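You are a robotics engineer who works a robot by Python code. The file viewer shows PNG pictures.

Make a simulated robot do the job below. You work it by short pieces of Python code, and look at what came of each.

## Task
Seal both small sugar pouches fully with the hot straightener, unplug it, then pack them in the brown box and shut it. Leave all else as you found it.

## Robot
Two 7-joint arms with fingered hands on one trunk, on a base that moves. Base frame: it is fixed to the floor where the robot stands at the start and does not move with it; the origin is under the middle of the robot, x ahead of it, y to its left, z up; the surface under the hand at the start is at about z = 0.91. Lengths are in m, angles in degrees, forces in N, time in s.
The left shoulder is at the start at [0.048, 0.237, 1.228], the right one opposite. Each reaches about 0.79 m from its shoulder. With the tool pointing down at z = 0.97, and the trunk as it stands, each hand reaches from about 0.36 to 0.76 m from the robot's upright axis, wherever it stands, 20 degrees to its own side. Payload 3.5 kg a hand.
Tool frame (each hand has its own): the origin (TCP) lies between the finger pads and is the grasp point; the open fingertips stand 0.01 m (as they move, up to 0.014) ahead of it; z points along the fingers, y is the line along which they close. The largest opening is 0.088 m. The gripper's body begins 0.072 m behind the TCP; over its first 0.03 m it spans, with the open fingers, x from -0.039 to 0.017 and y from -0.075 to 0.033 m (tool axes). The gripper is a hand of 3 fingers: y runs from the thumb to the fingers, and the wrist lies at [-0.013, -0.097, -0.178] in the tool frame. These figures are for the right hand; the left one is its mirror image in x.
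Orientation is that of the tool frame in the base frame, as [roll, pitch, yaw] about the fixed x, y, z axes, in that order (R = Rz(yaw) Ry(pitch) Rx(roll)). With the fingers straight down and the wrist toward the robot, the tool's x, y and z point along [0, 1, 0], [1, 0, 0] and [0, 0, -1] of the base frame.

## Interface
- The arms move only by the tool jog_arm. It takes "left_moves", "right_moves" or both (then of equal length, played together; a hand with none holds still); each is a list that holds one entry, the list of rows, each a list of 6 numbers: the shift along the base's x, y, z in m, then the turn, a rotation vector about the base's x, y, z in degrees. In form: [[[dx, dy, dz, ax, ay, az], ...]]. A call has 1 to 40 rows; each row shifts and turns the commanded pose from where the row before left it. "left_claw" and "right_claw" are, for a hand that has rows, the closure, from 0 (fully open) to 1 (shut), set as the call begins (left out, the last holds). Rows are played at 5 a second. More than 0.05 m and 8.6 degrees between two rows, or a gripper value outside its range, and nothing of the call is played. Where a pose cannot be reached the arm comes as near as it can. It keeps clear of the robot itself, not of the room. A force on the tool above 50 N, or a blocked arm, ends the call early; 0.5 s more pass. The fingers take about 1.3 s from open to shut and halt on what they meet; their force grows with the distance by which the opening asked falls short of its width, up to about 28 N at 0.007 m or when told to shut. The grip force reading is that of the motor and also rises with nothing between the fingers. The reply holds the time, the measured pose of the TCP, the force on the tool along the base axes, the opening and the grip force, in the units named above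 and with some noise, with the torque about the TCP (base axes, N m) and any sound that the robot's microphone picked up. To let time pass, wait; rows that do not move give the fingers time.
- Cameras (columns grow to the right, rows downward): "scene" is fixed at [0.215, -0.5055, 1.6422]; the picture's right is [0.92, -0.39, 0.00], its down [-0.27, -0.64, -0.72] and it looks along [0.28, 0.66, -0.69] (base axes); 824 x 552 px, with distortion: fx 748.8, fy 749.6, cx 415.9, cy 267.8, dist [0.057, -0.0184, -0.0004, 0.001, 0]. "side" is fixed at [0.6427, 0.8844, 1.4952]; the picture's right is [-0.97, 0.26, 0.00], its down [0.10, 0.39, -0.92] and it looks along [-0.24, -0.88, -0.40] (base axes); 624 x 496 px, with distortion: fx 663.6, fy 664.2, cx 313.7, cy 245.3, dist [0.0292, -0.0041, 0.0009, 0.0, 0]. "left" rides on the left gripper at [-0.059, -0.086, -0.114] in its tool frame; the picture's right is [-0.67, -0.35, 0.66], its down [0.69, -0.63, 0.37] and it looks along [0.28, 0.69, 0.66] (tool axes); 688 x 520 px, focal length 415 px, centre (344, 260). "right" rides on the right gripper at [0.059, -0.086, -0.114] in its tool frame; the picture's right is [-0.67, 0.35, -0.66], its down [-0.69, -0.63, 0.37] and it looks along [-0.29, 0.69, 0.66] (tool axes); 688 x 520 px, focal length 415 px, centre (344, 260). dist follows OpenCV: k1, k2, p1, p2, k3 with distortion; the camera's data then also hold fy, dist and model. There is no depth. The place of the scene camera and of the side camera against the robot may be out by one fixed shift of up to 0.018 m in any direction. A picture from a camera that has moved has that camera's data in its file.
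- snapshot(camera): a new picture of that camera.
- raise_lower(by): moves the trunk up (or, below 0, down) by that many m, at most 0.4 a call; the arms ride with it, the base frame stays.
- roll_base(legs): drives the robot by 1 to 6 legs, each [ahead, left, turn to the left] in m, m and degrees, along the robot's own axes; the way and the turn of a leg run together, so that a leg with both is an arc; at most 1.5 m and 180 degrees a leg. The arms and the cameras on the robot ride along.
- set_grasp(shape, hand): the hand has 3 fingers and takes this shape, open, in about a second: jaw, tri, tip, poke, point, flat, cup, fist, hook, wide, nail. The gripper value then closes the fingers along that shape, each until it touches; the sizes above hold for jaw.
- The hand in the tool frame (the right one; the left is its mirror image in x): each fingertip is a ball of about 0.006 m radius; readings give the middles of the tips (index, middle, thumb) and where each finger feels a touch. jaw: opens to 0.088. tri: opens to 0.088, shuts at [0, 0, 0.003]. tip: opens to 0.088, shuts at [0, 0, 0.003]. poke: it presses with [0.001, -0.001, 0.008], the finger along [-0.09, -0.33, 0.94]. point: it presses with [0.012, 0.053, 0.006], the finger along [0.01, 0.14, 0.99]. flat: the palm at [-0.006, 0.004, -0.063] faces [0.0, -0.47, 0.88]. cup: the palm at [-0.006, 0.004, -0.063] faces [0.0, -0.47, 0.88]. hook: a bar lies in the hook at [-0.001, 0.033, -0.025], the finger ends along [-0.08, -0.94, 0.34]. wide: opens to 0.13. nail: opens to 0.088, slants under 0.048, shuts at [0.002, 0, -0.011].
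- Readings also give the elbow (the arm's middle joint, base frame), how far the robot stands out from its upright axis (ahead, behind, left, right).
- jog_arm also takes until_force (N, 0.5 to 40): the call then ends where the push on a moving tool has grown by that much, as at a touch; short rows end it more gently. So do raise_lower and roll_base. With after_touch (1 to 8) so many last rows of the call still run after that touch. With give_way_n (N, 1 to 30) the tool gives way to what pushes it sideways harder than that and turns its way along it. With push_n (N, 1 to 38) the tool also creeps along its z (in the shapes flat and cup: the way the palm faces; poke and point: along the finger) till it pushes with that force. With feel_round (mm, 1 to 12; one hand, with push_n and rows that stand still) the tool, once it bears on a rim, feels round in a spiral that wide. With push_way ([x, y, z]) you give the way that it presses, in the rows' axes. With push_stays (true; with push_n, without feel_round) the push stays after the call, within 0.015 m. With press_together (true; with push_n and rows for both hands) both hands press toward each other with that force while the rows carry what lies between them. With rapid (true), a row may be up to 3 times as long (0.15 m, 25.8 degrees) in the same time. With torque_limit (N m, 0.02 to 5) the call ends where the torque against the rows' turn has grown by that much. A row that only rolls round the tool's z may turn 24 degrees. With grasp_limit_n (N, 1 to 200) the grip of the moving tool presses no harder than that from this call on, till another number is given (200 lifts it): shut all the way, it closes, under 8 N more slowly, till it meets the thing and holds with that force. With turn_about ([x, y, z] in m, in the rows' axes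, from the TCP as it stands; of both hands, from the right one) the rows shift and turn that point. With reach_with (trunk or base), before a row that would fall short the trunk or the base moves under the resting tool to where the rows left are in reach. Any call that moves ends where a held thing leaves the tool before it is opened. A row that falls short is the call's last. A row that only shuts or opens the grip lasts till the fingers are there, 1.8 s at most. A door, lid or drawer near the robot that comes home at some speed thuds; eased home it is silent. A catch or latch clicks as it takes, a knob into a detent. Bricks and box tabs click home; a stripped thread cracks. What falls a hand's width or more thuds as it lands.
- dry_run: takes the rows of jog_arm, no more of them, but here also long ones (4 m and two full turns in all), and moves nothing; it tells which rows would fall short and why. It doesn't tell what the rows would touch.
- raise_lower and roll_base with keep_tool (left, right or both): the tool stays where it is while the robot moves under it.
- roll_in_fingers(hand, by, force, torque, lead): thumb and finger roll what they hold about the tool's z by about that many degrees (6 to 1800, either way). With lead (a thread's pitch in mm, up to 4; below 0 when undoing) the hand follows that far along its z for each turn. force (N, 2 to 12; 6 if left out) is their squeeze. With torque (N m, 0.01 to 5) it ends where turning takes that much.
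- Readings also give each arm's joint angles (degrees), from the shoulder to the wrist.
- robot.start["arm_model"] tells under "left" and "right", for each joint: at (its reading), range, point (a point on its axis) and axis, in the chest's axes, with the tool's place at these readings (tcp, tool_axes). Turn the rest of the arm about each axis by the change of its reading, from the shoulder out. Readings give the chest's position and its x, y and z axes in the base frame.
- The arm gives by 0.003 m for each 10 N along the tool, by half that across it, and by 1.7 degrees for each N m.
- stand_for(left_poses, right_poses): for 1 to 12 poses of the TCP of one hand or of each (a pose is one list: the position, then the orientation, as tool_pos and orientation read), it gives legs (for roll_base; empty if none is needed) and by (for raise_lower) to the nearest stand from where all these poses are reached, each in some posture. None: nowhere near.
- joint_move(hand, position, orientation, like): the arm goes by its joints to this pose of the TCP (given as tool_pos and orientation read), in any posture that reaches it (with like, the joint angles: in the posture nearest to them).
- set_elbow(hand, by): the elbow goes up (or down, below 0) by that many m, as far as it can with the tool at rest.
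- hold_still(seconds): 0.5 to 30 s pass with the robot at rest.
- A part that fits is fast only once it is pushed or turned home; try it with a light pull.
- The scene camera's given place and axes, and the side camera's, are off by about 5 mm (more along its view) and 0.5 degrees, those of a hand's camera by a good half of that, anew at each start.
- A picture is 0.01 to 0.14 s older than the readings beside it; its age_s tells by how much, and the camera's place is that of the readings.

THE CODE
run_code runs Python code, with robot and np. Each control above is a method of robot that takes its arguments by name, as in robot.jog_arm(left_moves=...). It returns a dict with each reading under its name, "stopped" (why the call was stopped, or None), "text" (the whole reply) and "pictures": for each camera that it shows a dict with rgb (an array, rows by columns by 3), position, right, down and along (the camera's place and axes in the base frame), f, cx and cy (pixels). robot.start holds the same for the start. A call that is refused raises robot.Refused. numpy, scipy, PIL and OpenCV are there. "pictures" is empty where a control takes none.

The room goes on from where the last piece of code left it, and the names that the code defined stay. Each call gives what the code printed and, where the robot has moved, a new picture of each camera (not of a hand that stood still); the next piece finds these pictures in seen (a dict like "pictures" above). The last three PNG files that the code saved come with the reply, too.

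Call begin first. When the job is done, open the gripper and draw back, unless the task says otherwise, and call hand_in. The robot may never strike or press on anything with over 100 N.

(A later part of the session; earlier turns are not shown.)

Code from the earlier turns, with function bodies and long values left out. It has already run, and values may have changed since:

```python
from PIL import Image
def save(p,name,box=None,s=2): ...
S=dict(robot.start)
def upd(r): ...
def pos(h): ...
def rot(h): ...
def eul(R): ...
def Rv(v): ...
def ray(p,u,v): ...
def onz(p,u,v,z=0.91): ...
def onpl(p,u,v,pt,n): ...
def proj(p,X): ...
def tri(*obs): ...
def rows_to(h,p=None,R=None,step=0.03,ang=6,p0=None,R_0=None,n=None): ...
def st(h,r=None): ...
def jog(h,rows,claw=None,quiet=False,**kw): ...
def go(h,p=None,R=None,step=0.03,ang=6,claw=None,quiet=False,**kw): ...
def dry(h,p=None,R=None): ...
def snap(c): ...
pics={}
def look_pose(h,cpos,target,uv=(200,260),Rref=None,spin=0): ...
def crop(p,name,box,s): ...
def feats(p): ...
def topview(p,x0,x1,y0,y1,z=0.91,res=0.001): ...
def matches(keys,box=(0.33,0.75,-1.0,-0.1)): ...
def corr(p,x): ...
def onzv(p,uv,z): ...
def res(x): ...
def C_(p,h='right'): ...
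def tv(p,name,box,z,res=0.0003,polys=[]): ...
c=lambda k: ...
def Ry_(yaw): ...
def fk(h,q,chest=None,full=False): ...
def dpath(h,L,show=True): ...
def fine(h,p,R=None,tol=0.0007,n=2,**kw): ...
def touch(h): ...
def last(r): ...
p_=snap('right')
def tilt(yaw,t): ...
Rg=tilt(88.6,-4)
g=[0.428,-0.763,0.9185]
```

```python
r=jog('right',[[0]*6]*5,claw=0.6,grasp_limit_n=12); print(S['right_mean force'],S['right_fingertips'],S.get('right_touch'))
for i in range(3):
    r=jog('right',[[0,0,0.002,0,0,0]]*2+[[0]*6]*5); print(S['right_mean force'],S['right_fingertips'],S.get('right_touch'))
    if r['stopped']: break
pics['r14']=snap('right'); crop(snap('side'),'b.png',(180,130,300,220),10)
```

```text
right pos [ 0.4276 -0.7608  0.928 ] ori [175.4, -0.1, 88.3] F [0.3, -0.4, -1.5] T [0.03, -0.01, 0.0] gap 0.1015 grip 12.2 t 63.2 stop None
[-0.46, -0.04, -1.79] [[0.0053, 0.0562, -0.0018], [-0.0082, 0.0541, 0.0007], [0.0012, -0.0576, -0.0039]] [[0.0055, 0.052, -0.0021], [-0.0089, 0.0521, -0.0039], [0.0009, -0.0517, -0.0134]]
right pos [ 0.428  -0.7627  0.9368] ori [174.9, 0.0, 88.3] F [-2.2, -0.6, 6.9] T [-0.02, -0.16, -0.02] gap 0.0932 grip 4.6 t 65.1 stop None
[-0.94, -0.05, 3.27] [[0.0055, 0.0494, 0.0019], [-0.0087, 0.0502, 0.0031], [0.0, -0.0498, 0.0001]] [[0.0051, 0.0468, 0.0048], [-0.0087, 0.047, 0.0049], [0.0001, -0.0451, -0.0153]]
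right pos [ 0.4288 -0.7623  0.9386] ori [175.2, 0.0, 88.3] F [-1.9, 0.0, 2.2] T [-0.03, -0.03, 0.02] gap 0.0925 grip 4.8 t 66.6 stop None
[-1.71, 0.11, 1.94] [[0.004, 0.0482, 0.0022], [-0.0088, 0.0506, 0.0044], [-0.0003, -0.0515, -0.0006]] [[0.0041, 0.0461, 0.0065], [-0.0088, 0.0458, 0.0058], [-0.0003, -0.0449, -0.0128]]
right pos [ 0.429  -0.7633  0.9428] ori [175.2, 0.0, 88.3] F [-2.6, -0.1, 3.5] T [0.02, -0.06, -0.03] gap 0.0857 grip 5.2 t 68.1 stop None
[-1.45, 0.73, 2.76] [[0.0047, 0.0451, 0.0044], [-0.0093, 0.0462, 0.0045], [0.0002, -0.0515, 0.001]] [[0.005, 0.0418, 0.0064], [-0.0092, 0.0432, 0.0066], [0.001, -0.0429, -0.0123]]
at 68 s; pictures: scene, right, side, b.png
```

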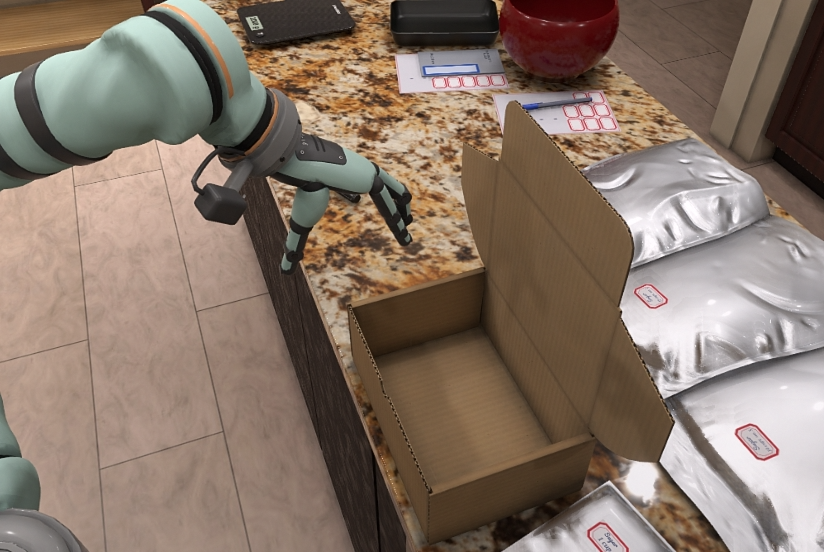

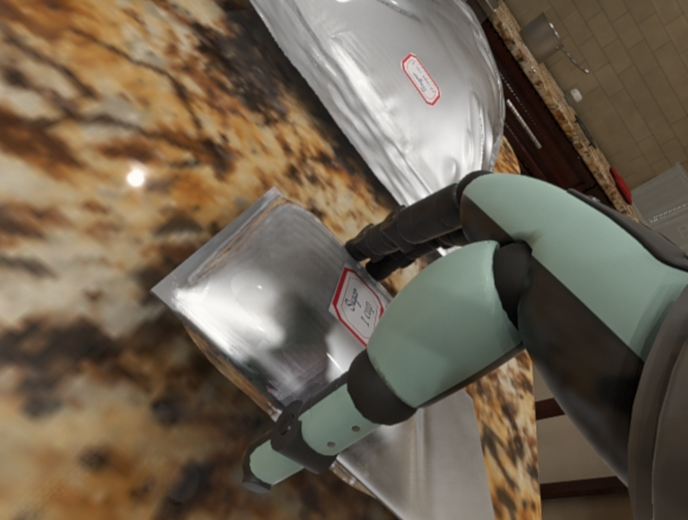

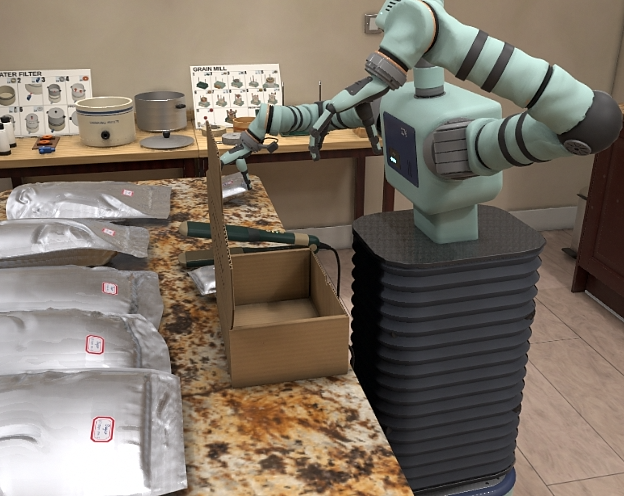

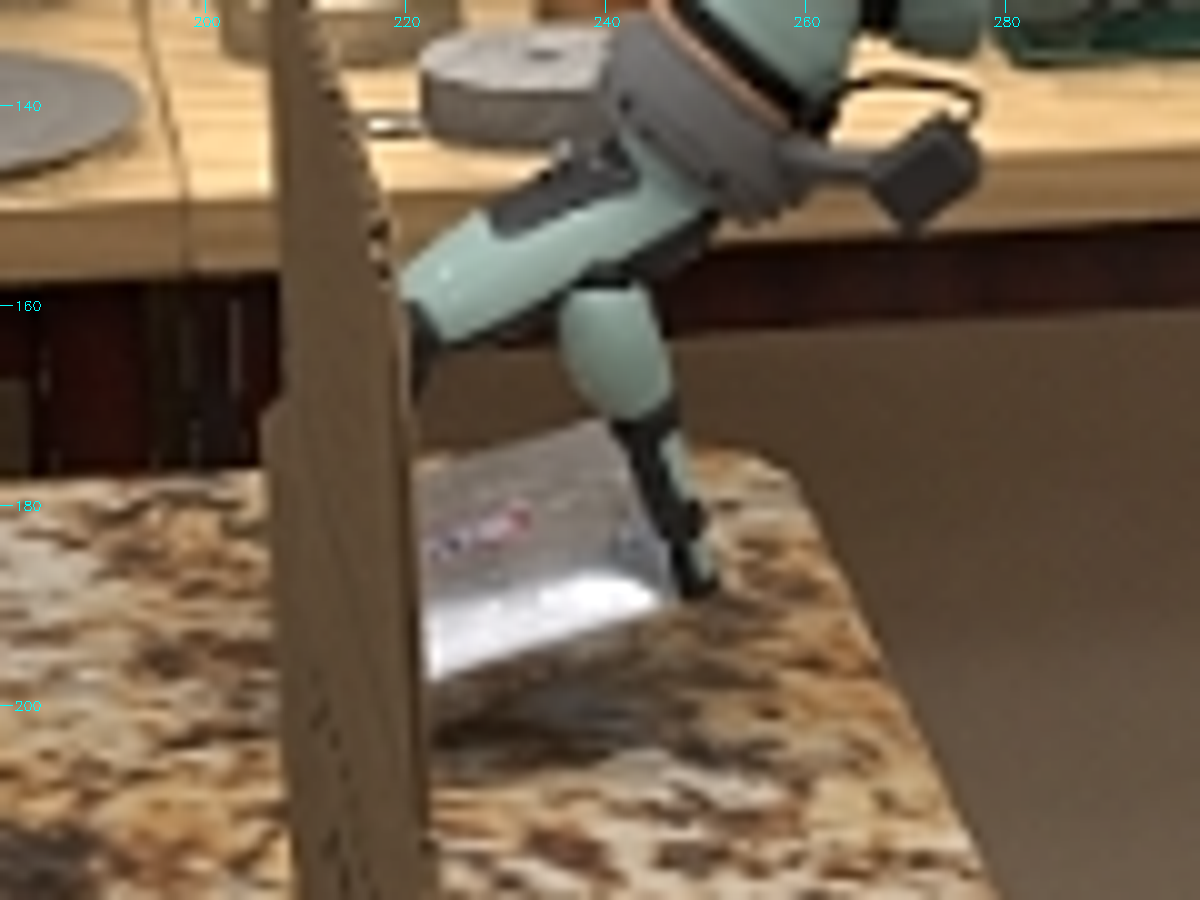

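```python
for cval,dz in [(0.28,-0.003),(0.24,-0.003),(0.19,-0.003),(0.12,-0.002),(0.0,0)]:
    r=jog('right',[[0,0,dz,0,0,0]]+[[0]*6]*2,claw=cval)
p_=snap('right'); pics['r13']=p_
tv(C_(p_),'a.png',(0.34,0.52,-0.90,-0.67),0.931,0.00025)
```

```text
right pos [ 0.4278 -0.7637  0.939 ] ori [175.2, 0.0, 88.3] F [-0.4, 0.8, 1.7] T [0.02, -0.06, 0.02] gap 0.0872 grip 0.1 t 69.2 stop None
right pos [ 0.4293 -0.7619  0.9357] ori [175.4, 0.1, 88.3] F [-0.4, -0.2, 0.2] T [0.01, 0.02, 0.01] gap 0.098 grip 0.2 t 70.4 stop None
right pos [ 0.4298 -0.7631  0.9319] ori [175.4, 0.1, 88.3] F [-0.6, 0.2, -0.2] T [-0.01, 0.0, 0.02] gap 0.1058 grip 0.1 t 71.2 stop None
right pos [ 0.4307 -0.7622  0.9299] ori [175.4, 0.1, 88.3] F [0.4, -0.4, -0.1] T [0.0, -0.01, -0.02] gap 0.114 grip 0.2 t 71.9 stop None
right pos [ 0.4307 -0.7622  0.9299] ori [175.4, 0.1, 88.3] F [-0.1, 0.6, 0.2] T [0.01, 0.0, -0.03] gap 0.1301 grip 0.0 t 73.1 stop None
at 73 s; pictures: scene, right, side, a.png
```

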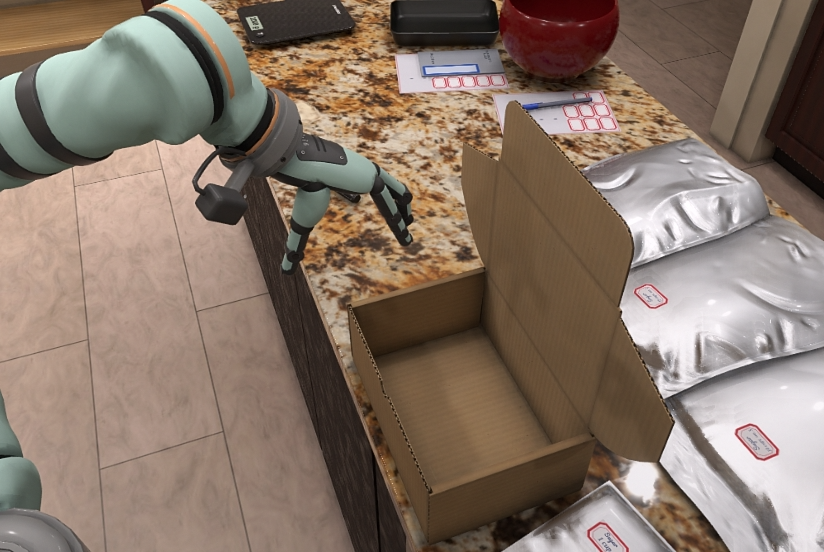

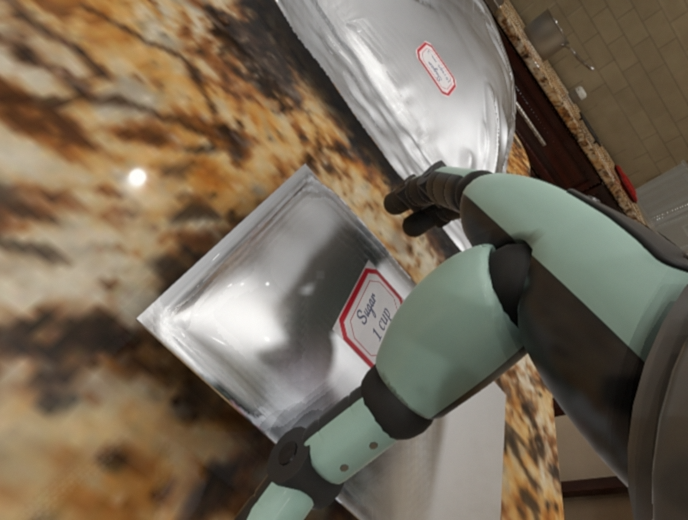

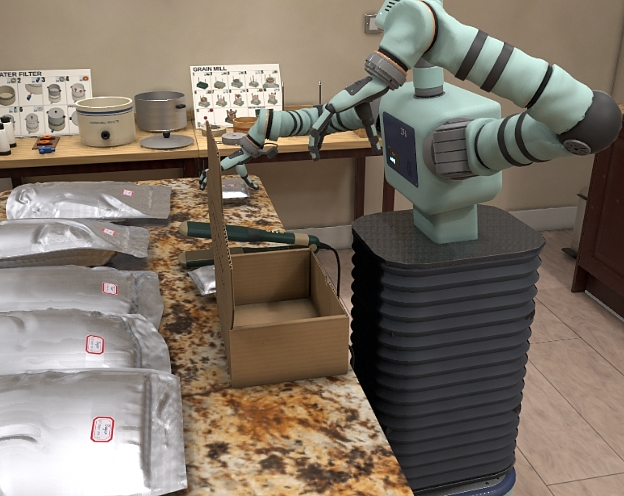

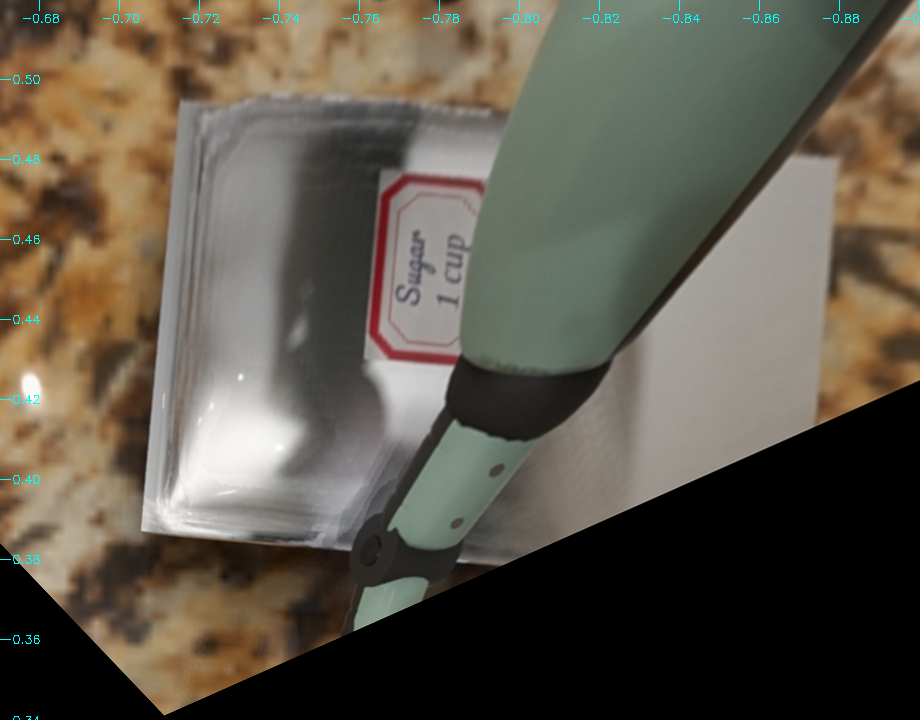

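```python
PW,PL=0.105,0.160
def pouch_pts(c,a):  # c: middle of closed end, a: direction of mouth (deg)
    u=np.array([np.cos(np.radians(a)),np.sin(np.radians(a))]); v=np.array([-u[1],u[0]]); c=np.array(c[:2])
    return [c+v*PW/2,c-v*PW/2,c+u*PL-v*PW/2,c+u*PL+v*PW/2]
def gp(c,a,d,z): return [c[0]+d*np.cos(np.radians(a)),c[1]+d*np.sin(np.radians(a)),z]
def rep(h='right'): print('   ',S.get(h+'_mean force'),S[h+'_fingertips'],S.get(h+'_touch'))
c2=[0.441,-0.7105]; a2=264.9
Rg=tilt(a2-180,-2)
g=gp(c2,a2,0.047,0.9205); g[0]+=0.001
go('right',g[:2]+[0.930],Rg); go('right',g,Rg,step=0.005); fine('right',g,Rg,n=1)
r=jog('right',[[0]*6]*3,claw=0.13,grasp_limit_n=10); rep()
for i in range(2):
    r=jog('right',[[0]*6]*8,claw=0.6,grasp_limit_n=10); rep()
pics['r14']=snap('right')
```

```text
right pos [ 0.4375 -0.7552  0.9306] ori [178.2, -0.1, 85.1] F [0.0, 0.0, 0.1] T [0.01, 0.02, -0.05] gap 0.1301 grip 0.1 t 73.8 stop None
right pos [ 0.4365 -0.7586  0.92  ] ori [178.3, -0.1, 84.7] F [-0.3, -0.2, 1.4] T [-0.02, 0.05, 0.02] gap 0.1301 grip 0.1 t 74.7 stop None
right pos [ 0.4376 -0.7574  0.9201] ori [177.7, 0.1, 84.7] F [-0.9, -0.7, 0.5] T [-0.01, 0.03, 0.02] gap 0.1301 grip 0.0 t 75.3 stop None
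right pos [ 0.4378 -0.7573  0.9204] ori [177.7, 0.1, 84.6] F [1.0, -0.1, 1.7] T [0.03, -0.03, 0.01] gap 0.1079 grip 1.7 t 78.0 stop None
    [-0.56, 0.11, 0.31] [[0.0049, 0.0589, -0.0035], [-0.0082, 0.0567, -0.0019], [0.0, -0.0599, -0.005]] [[0.0059, 0.0532, -0.0108], None, [-0.0012, -0.0513, -0.0144]]
right pos [ 0.4373 -0.7571  0.9207] ori [177.7, 0.1, 84.7] F [0.2, 0.3, 2.5] T [0.02, -0.02, 0.02] gap 0.1033 grip 10.4 t 80.0 stop None
    [0.26, -0.31, 2.07] [[0.0046, 0.0579, -0.0028], [-0.0088, 0.0548, 0.0002], [0.0006, -0.0577, -0.0027]] [[0.0052, 0.0521, -0.0091], [-0.0089, 0.0526, -0.0083], [0.0, -0.052, -0.013]]
right pos [ 0.4372 -0.7572  0.9203] ori [177.7, 0.1, 84.7] F [0.1, 0.2, 1.9] T [0.02, -0.12, -0.02] gap 0.1043 grip 9.8 t 81.8 stop None
    [0.69, -0.78, 2.7] [[0.0046, 0.0579, -0.0028], [-0.0101, 0.0552, -0.0001], [0.0009, -0.0572, -0.003]] [[0.0065, 0.054, -0.0099], [-0.0099, 0.0532, -0.0082], [-0.0002, -0.0523, -0.0136]]
at 82 s; pictures: scene, right, side
```

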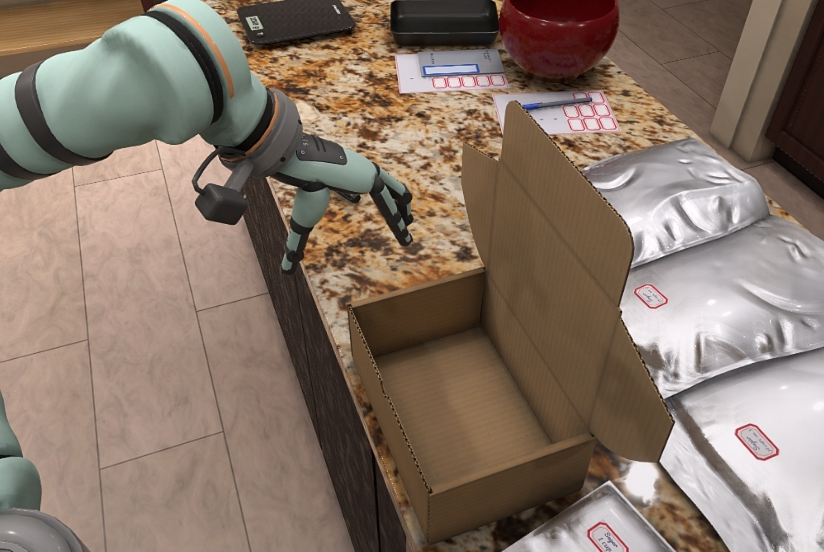

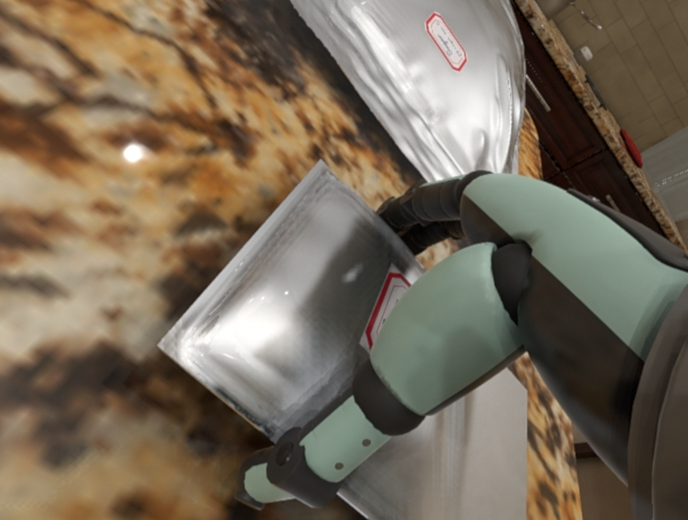

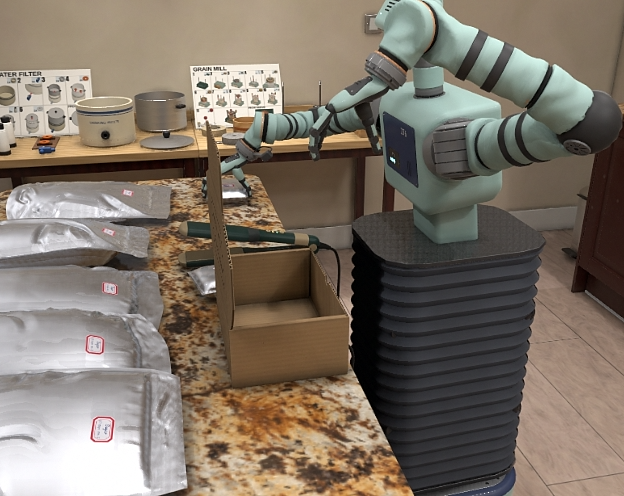

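```python
ims=[]
for i in range(4):
    r=jog('right',[[0,0,0.003,0,0,0]]+[[0]*6]*3); rep(); ims.append(r['pictures']['right']['rgb'] if r['pictures'] else snap('right')['rgb'])
    t=S.get('right_touch')
    if r['stopped'] or not t or any(x is not None and x[2]>-0.001 for x in t): break
crop(snap('side'),'b.png',(180,130,300,220),10)
Image.fromarray(np.hstack([i[100:,100:560] for i in ims])).save('a.png')
```

```text
right pos [ 0.4383 -0.7568  0.9214] ori [177.7, 0.2, 84.7] F [1.6, 1.2, -1.1] T [0.03, 0.0, 0.0] gap 0.1032 grip 10.1 t 82.7 stop None
    [-0.2, -0.13, -0.72] [[0.0054, 0.0568, -0.0035], [-0.0084, 0.054, -0.001], [-0.0002, -0.0579, -0.0032]] [[0.006, 0.0533, -0.0082], [-0.009, 0.0514, -0.007], [-0.0005, -0.0513, -0.0124]]
right pos [ 0.4388 -0.7569  0.9255] ori [177.7, 0.2, 84.7] F [0.7, 0.6, -0.1] T [-0.02, 0.04, -0.02] gap 0.1031 grip 9.6 t 83.8 stop None
    [-0.04, -0.19, -0.92] [[0.0051, 0.0557, -0.002], [-0.0084, 0.054, -0.001], [-0.0002, -0.0579, -0.0032]] [[0.0062, 0.0521, -0.0079], [-0.0087, 0.0516, -0.0067], [0.0001, -0.0533, -0.0069]]
right pos [ 0.4372 -0.7571  0.9315] ori [178.0, 0.0, 84.5] F [0.1, 0.2, 5.6] T [0.04, 0.24, -0.03] gap 0.0939 grip 10.3 t 85.1 stop None
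    [0.46, 0.33, 2.75] [[0.0046, 0.0543, -0.0012], [-0.0084, 0.0489, 0.0025], [0.0, -0.0531, -0.0009]] [[0.006, 0.049, -0.0102], [-0.0084, 0.0487, -0.009], [0.0002, -0.0511, 0.0015]]
at 85 s; pictures: scene, right, side, b.png, a.png
```

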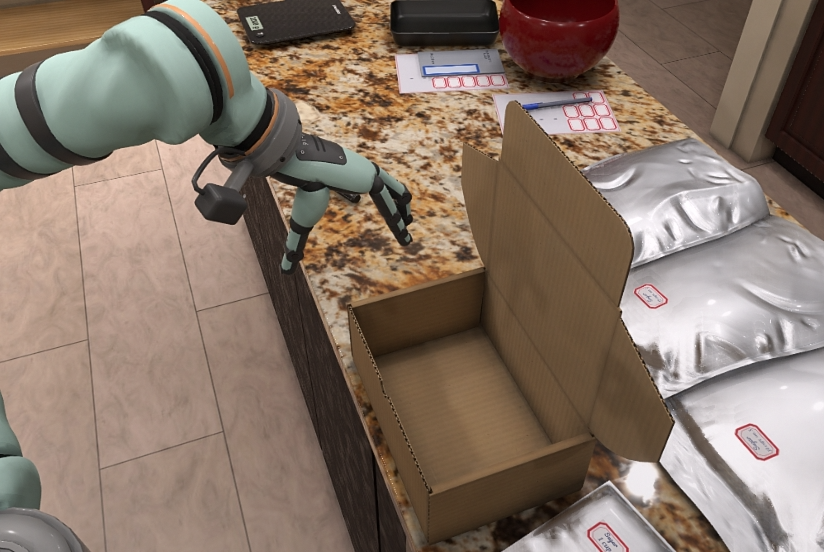

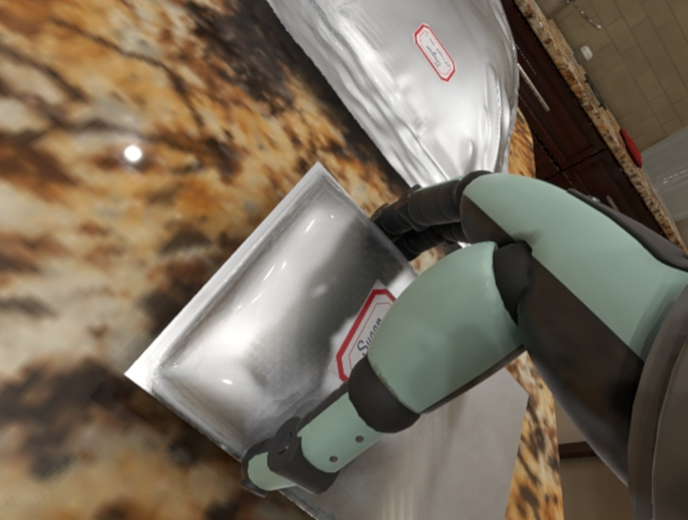

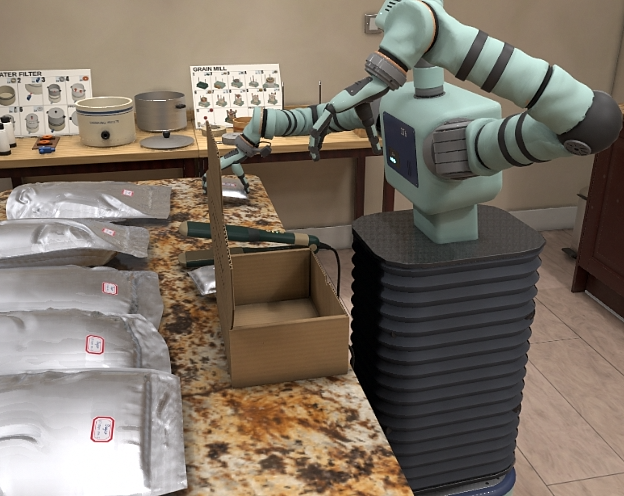

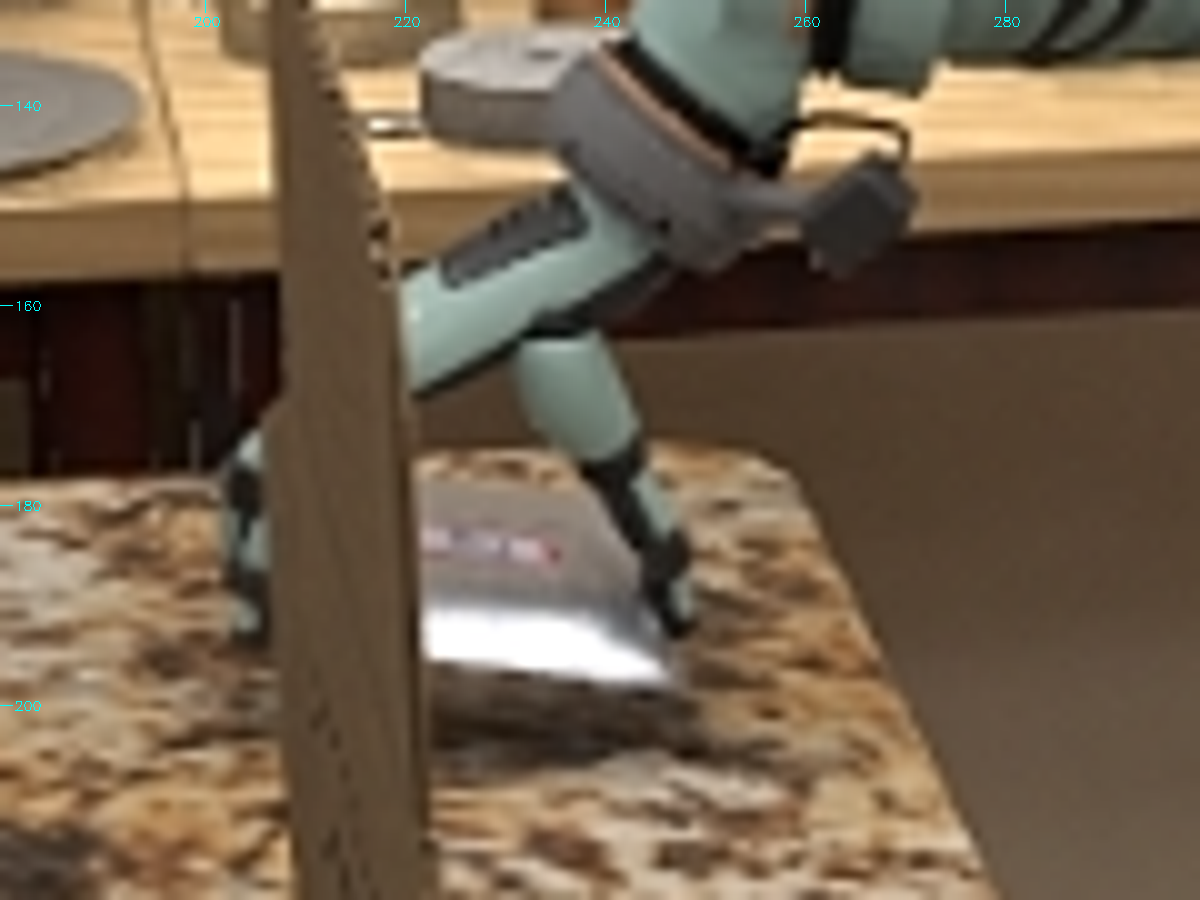

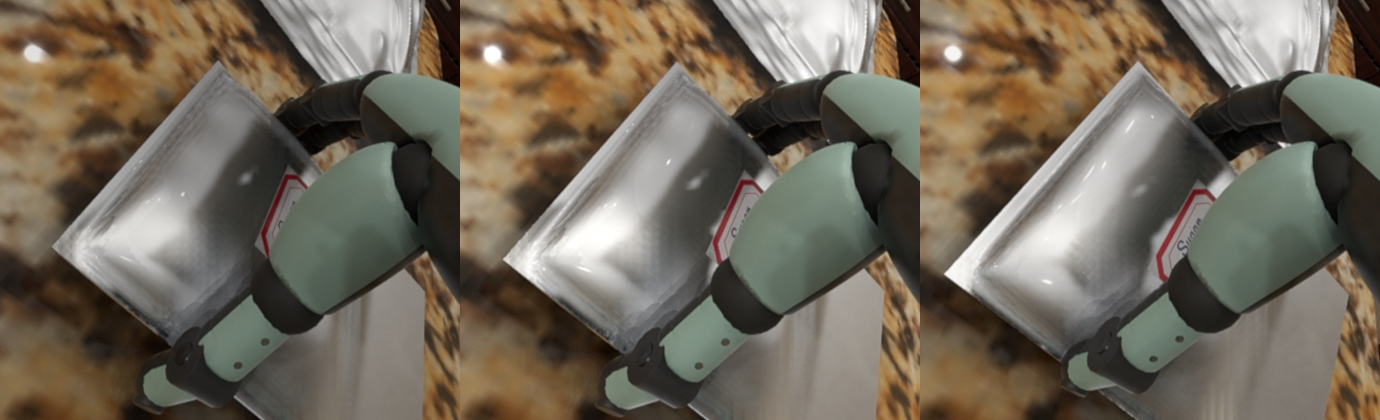

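```python
for cval,dz in [(0.24,-0.003),(0.18,-0.002),(0.0,0)]:
    r=jog('right',[[0,0,dz,0,0,0]]+[[0]*6]*2,claw=cval)
p_=snap('right'); pics['r13']=p_
tv(C_(p_),'a.png',(0.34,0.52,-0.90,-0.67),0.931,0.00025)
dpath('right',[([0.47,-0.68,0.922],tilt(0,-2)),([0.47,-0.68,1.0],tilt(0,-2)),([0.47,-0.68,1.0],tilt(90,-2)),([0.47,-0.68,1.0],tilt(179,-2)),([0.47,-0.68,0.922],tilt(179,-2)),([0.51,-0.52,0.922],tilt(87,-2))])
dpath('right',[([0.46,-0.66,0.922],tilt(179,-2)),([0.46,-0.66,1.0],tilt(179,-2)),([0.46,-0.66,1.0],tilt(90,-2)),([0.46,-0.66,1.0],tilt(0,-2)),([0.46,-0.66,0.922],tilt(0,-2)),([0.51,-0.52,0.922],tilt(87,-2))])
```

```text
right pos [ 0.4388 -0.7568  0.927 ] ori [178.1, 0.2, 84.7] F [-1.3, -0.1, 4.1] T [0.0, 0.16, 0.01] gap 0.1015 grip 1.3 t 86.2 stop None
right pos [ 0.4379 -0.7563  0.9238] ori [178.1, 0.2, 84.7] F [-0.6, 0.0, 2.0] T [-0.01, 0.12, -0.01] gap 0.1074 grip 0.0 t 87.3 stop None
right pos [ 0.4378 -0.756   0.9227] ori [177.8, 0.1, 84.7] F [-0.9, -0.7, -0.4] T [0.02, 0.0, -0.03] gap 0.1293 grip 0.1 t 88.4 stop None
27 right hand would fall short: row 6 (row 6: joint 3, 7 at its end (1 is at the shoulder); short by 0.003 m and 3.0 degrees; another posture of the arm reaches the last pose; with reach_with the robot looks for a place from which the rows are in reach)
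27 right hand would fall short: row 21 (row 21: joint 3, 7 at its end (1 is at the shoulder); short by 0.021 m and 1.0 degrees; another posture of the arm reaches the last pose; with reach_with the robot looks for a place from which the rows are in reach)
at 88 s; pictures: scene, right, side, a.png
```

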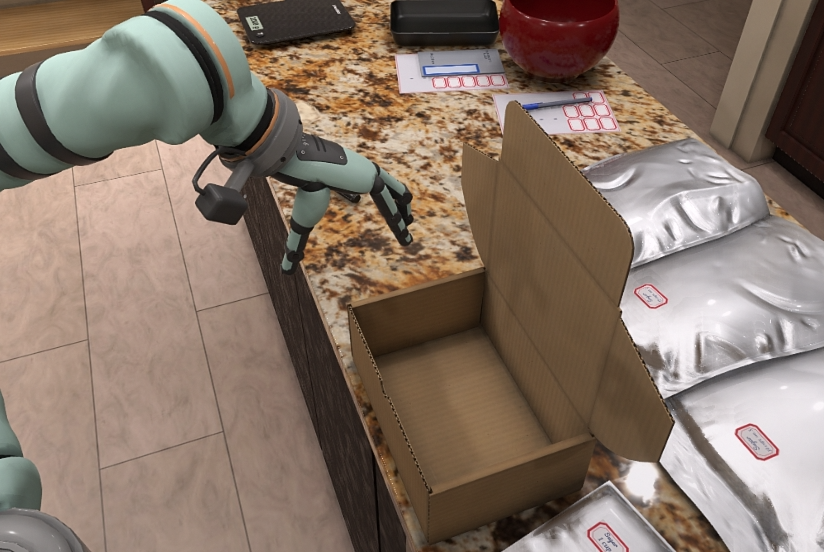

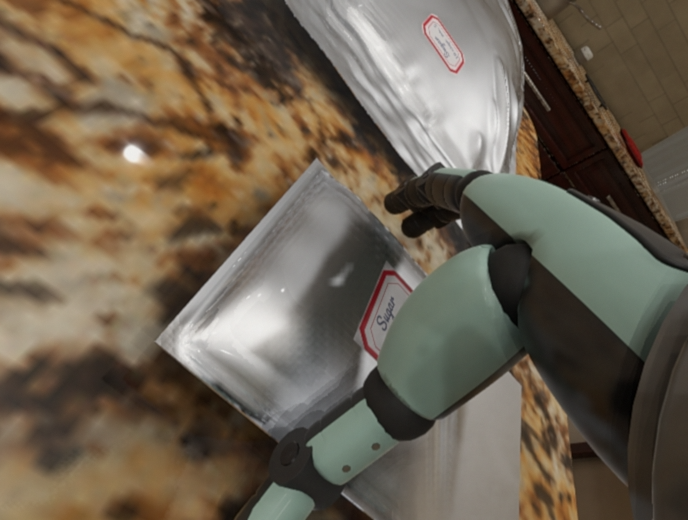

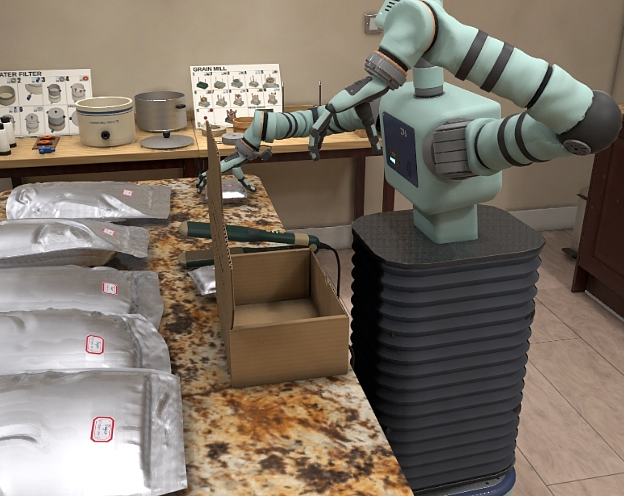

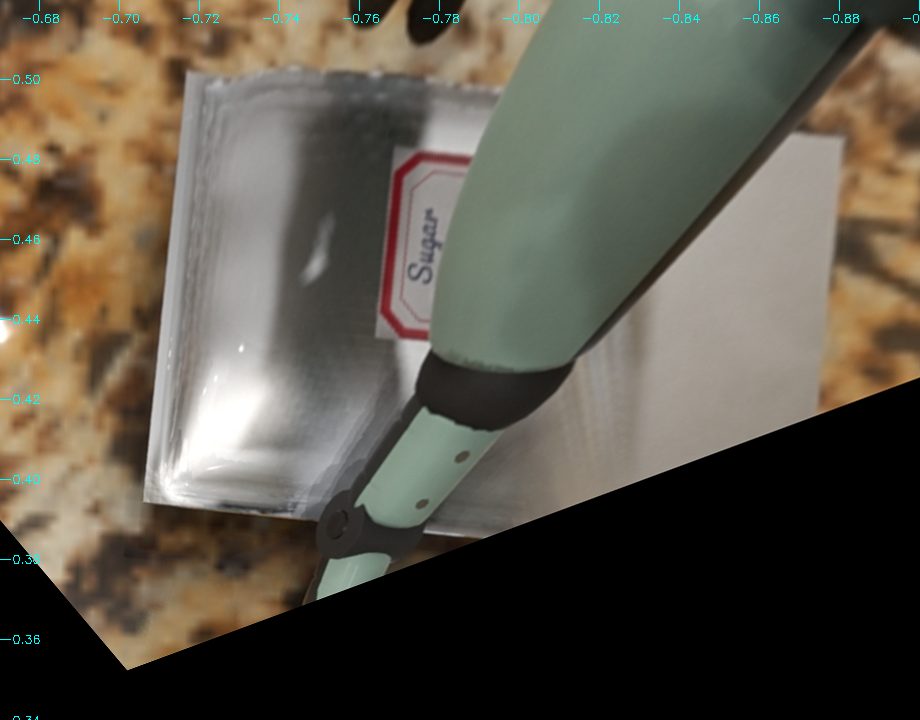

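```python
dpath('right',[([0.45,-0.64,0.922],tilt(140,-2)),([0.45,-0.60,0.922],tilt(192,-2)),([0.45,-0.60,1.0],tilt(192,-2)),([0.45,-0.60,1.0],tilt(100,-2)),([0.45,-0.60,1.0],tilt(12,-2)),([0.45,-0.60,0.922],tilt(12,-2)),([0.51,-0.52,0.922],tilt(87,-2))])
Rg=tilt(84.5,-2)
g=[0.4425,-0.764,0.921]
go('right',g,Rg,step=0.005); fine('right',g,Rg,n=1)
r=jog('right',[[0]*6]*3,claw=0.13,grasp_limit_n=4); rep()
r=jog('right',[[0]*6]*10,claw=0.6,grasp_limit_n=4); rep()
```

```text
28 every row is in reach
right pos [ 0.4431 -0.7655  0.9209] ori [177.7, 0.1, 84.6] F [0.4, 0.2, -0.5] T [0.01, -0.03, -0.02] gap 0.1293 grip 0.1 t 89.3 stop None
right pos [ 0.4411 -0.7649  0.9228] ori [178.4, 0.1, 84.7] F [-0.2, -0.4, -0.7] T [0.01, -0.02, 0.0] gap 0.1293 grip 0.1 t 89.9 stop None
right pos [ 0.4407 -0.7647  0.9233] ori [178.4, 0.1, 84.7] F [0.0, 0.0, 0.5] T [0.0, 0.06, -0.01] gap 0.1163 grip 3.7 t 91.7 stop None
    [-0.25, 0.08, 0.43] [[0.0053, 0.058, -0.0031], [-0.0095, 0.0605, -0.0046], [0.0006, -0.063, -0.0066]] [[0.0059, 0.0522, -0.007], None, [-0.0002, -0.0529, -0.0114]]
right pos [ 0.4409 -0.7648  0.9232] ori [178.4, 0.0, 84.6] F [-1.9, 0.6, 1.6] T [0.01, 0.03, -0.02] gap 0.1164 grip 3.9 t 93.9 stop None
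    [-1.08, 0.18, 1.27] [[0.0053, 0.058, -0.0031], [-0.0095, 0.0605, -0.0046], [0.0006, -0.063, -0.0066]] [[0.0061, 0.0519, -0.0081], None, [0.0002, -0.0533, -0.0109]]
at 94 s; pictures: scene, right, side
```

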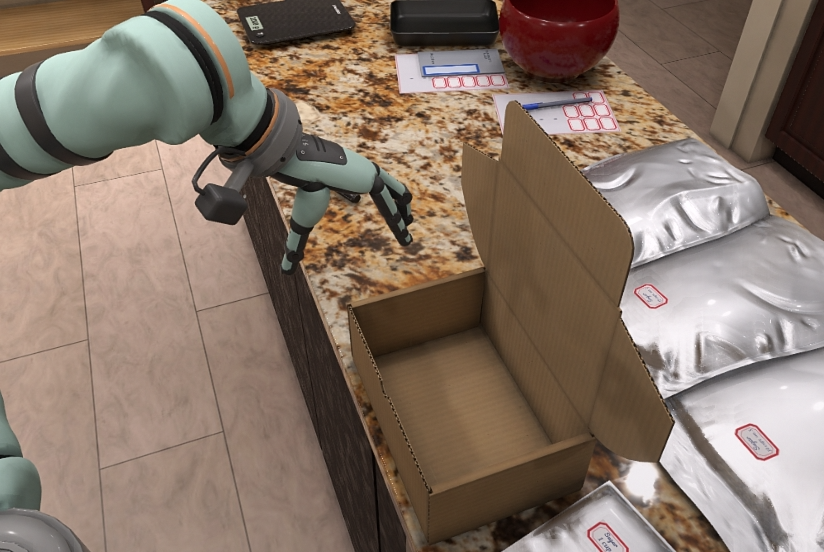

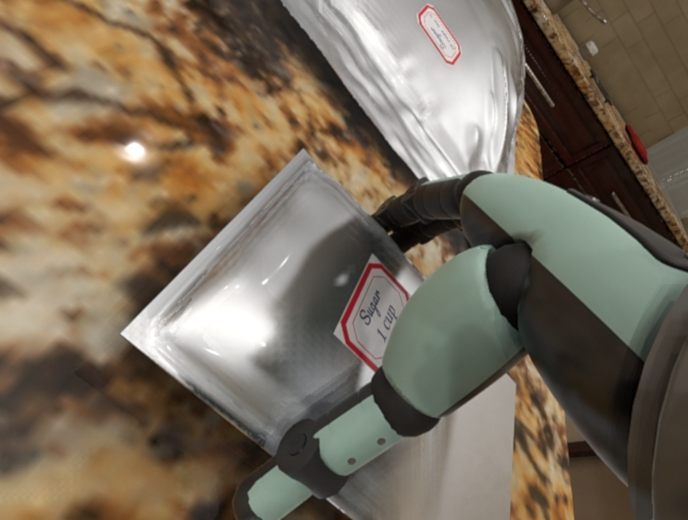

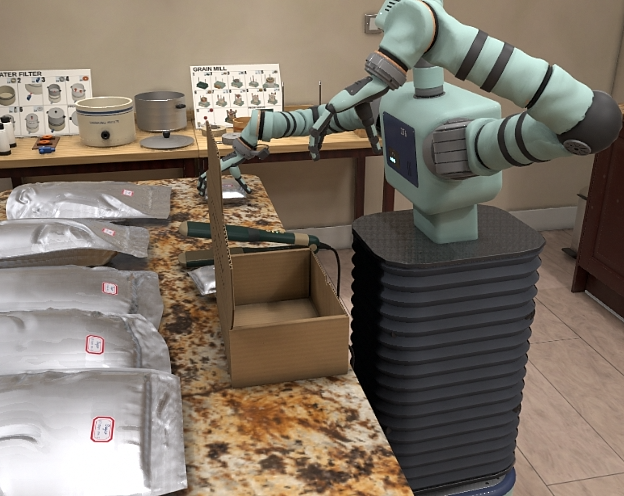

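```python
r=jog('right',[[0,0,-0.001,0,0,0]]+[[0]*6]*8,claw=0.6,grasp_limit_n=8); rep()
r=go('right',[0.445,-0.68,0.922],tilt(125,-2),step=0.008,ang=3); rep(); print(S['right_elbow'])
```

```text
right pos [ 0.441  -0.7632  0.9227] ori [178.2, -0.1, 84.5] F [-1.2, -0.4, 2.2] T [0.02, -0.06, 0.01] gap 0.1029 grip 8.2 t 95.8 stop None
    [-0.59, -0.21, 2.19] [[0.0048, 0.0574, -0.0022], [-0.0084, 0.0544, 0.0001], [0.0002, -0.0581, -0.0026]] [[0.0052, 0.0523, -0.0073], [-0.0087, 0.052, -0.0064], [0.0003, -0.0531, -0.0109]]
right pos [ 0.4458 -0.6816  0.924 ] ori [177.6, -0.1, 125.1] F [0.3, -1.8, 3.1] T [0.03, 0.02, 0.03] gap 0.1019 grip 8.0 t 99.1 stop None
    [-0.59, -0.21, 2.19] [[0.004, 0.0559, -0.0014], [-0.0085, 0.054, 0.0], [0.0004, -0.0591, -0.0039]] [[0.0053, 0.0508, -0.0071], [-0.0092, 0.0508, -0.0068], [0.0, -0.054, -0.0114]]
[0.1614, -0.9469, 1.0374]
at 99 s; pictures: scene, right, side
```

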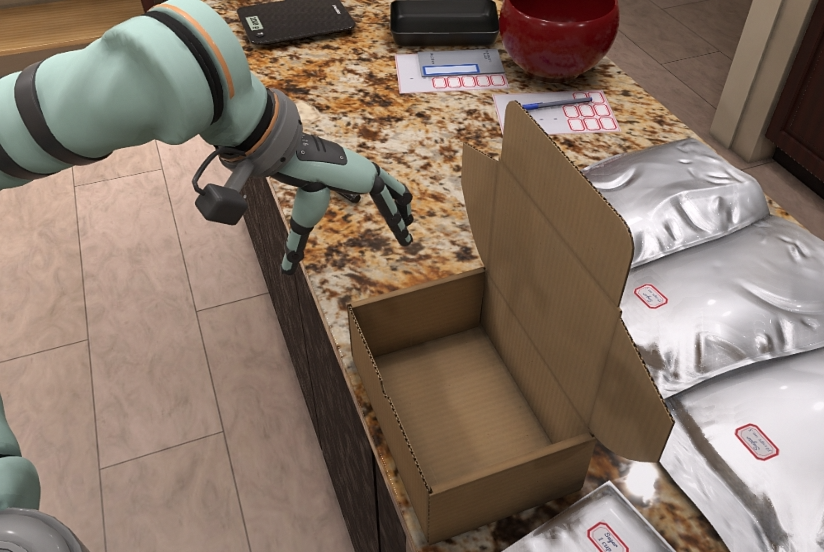

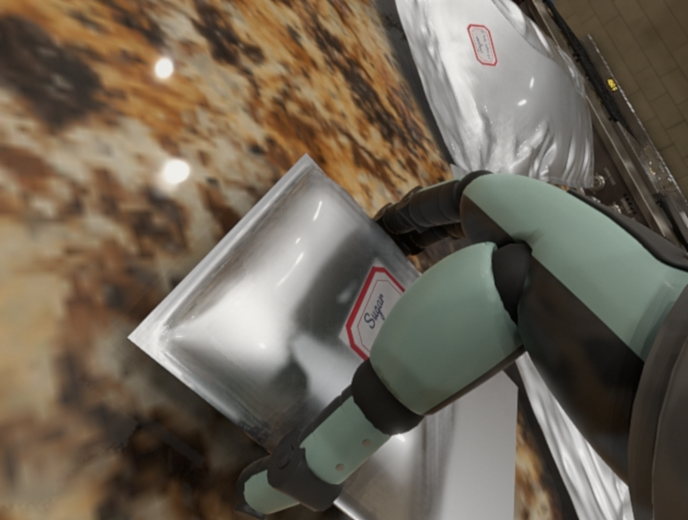

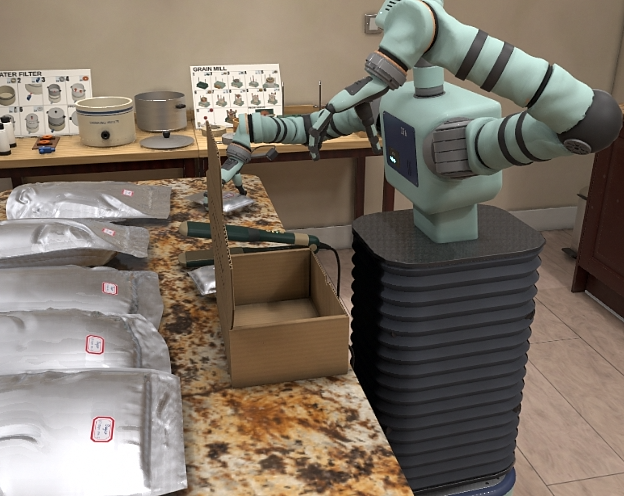

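```python
r=go('right',[0.445,-0.62,0.922],tilt(160,-2),step=0.008,ang=3); rep(); print(S['right_elbow'])
r=go('right',[0.445,-0.61,0.922],tilt(191,-2),step=0.008,ang=3); rep(); print(S['right_elbow'],S['right_joint angles'])
jog('right',[[0]*6]*3,claw=0.0)
go('right',pos('right')+[0,0,0.08],step=0.015)
pics['r15']=snap('right'); tv(C_(pics['r15']),'a.png',(0.36,0.62,-0.74,-0.48),0.932,0.0003)
```

```text
right pos [ 0.4447 -0.6202  0.9215] ori [177.8, 0.1, 159.9] F [-0.9, -3.7, 5.7] T [-0.04, 0.04, -0.04] gap 0.1021 grip 8.0 t 101.8 stop None
    [-0.59, -0.21, 2.19] [[0.0047, 0.0564, -0.0031], [-0.0094, 0.0539, 0.0004], [-0.0002, -0.0598, -0.0045]] [[0.0059, 0.0507, -0.0086], [-0.0089, 0.051, -0.0085], [-0.0006, -0.0542, -0.0126]]
[0.2146, -0.9119, 1.0291]
right pos [ 0.4437 -0.6088  0.921 ] ori [178.1, -0.1, -169.2] F [-0.9, -0.8, 6.4] T [-0.05, -0.02, -0.07] gap 0.1035 grip 7.6 t 104.3 stop None
    [-0.59, -0.21, 2.19] [[0.0047, 0.0564, -0.0031], [-0.0094, 0.0546, 0.0], [0.001, -0.0603, -0.0044]] [[0.0062, 0.0523, -0.0086], None, [0.0015, -0.0533, -0.0134]]
[0.2535, -0.8805, 1.0297] [52.0, 50.6, -33.0, 97.7, 129.7, -100.3, -23.9]
right pos [ 0.445  -0.6083  0.9216] ori [178.2, -0.1, -169.1] F [0.1, -0.6, 0.4] T [-0.02, 0.01, 0.0] gap 0.1292 grip 0.1 t 107.3 stop None
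right pos [ 0.4465 -0.6108  0.9989] ori [178.2, -0.1, -169.1] F [0.5, 0.1, -0.1] T [0.04, 0.02, -0.01] gap 0.1292 grip 0.1 t 108.9 stop None
at 109 s; pictures: scene, right, side, a.png
```

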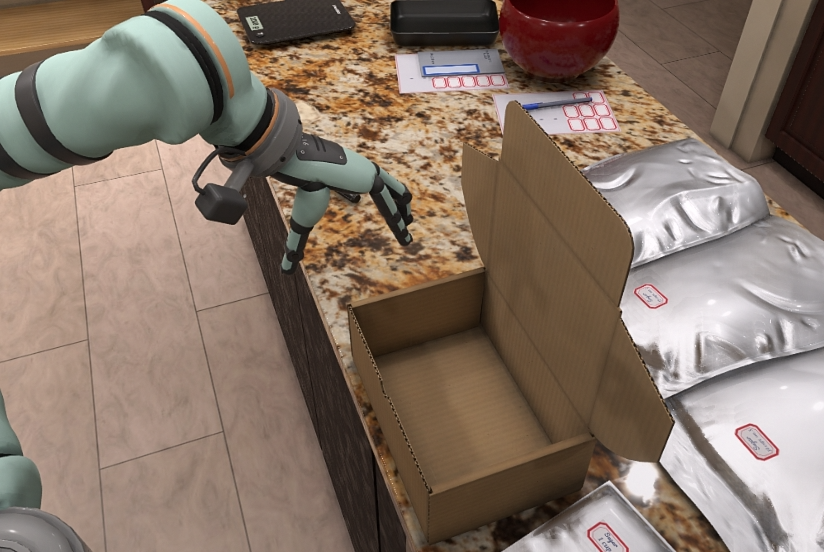

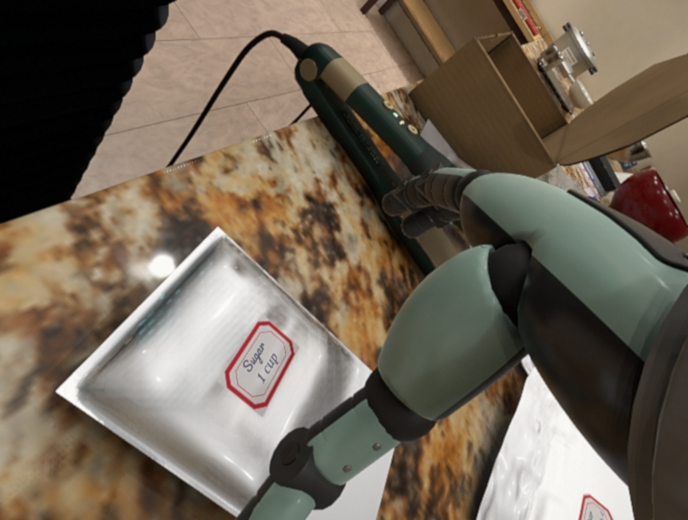

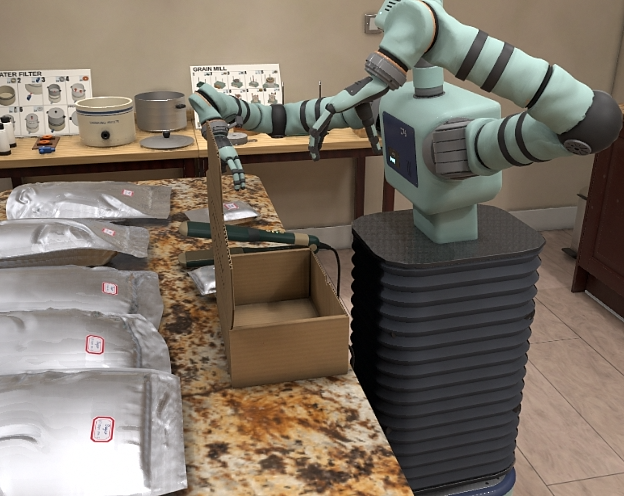

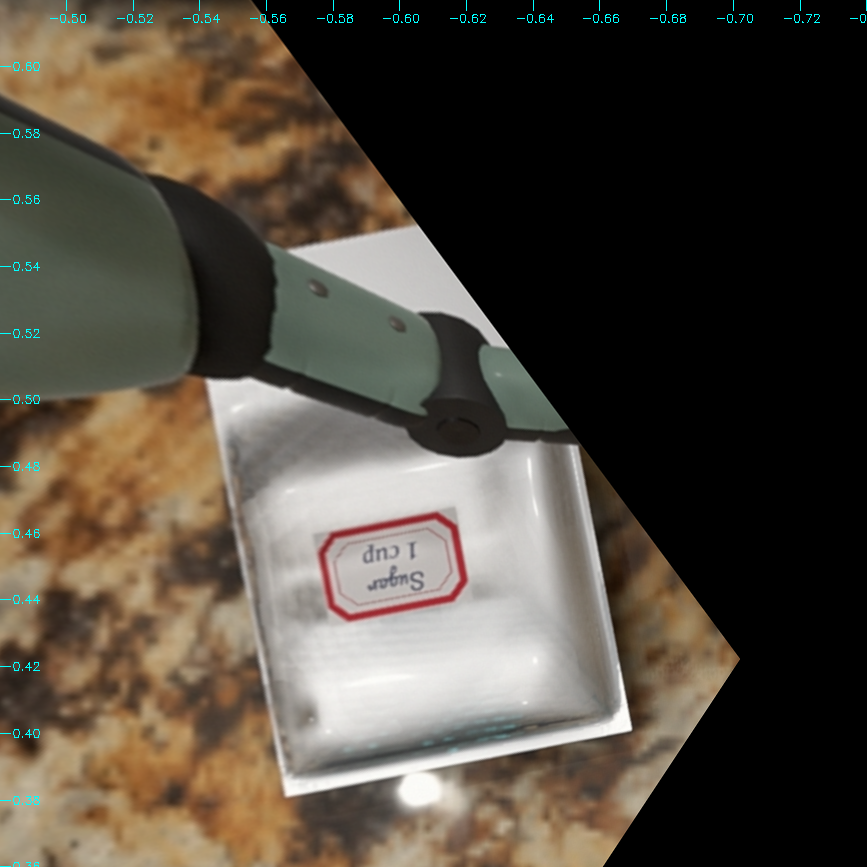

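```python
c2=[0.391,-0.6176]; a2=10.9
g=gp(c2,a2,0.062,0.922); print(g)
go('right',g[:2]+[1.01],tilt(100,-2),ang=7); print(S['right_elbow'],S['right_joint angles'])
go('right',g[:2]+[1.0],tilt(a2,-2),ang=7); print(S['right_elbow'],S['right_joint angles'])
pics['r16']=snap('right'); tv(C_(pics['r16']),'a.png',(0.36,0.62,-0.74,-0.48),0.932,0.0003,[pouch_pts(c2,a2)])
dpath('right',[(g,tilt(a2,-2)),([0.50,-0.55,0.922],tilt(87,-2))])
```

```text
[np.float64(0.4518814401871795), np.float64(-0.6058760825346268), 0.922]
right pos [ 0.448  -0.6037  1.011 ] ori [178.2, 0.1, 100.2] F [0.4, 0.6, 0.4] T [0.0, 0.03, 0.02] gap 0.1292 grip 0.1 t 111.9 stop None
[0.262, -0.9038, 1.1299] [69.3, 63.9, -47.3, 129.3, 88.5, -103.8, 98.5]
right pos [ 0.4532 -0.6076  1.0006] ori [178.0, 0.1, 10.7] F [0.7, -0.2, 0.1] T [-0.03, -0.01, 0.02] gap 0.1293 grip 0.1 t 115.1 stop None
[0.2754, -0.6613, 1.3744] [142.3, 29.7, -137.0, 103.2, 141.3, -85.4, 172.8]
7 every row is in reach
at 115 s; pictures: scene, right, side, a.png
```

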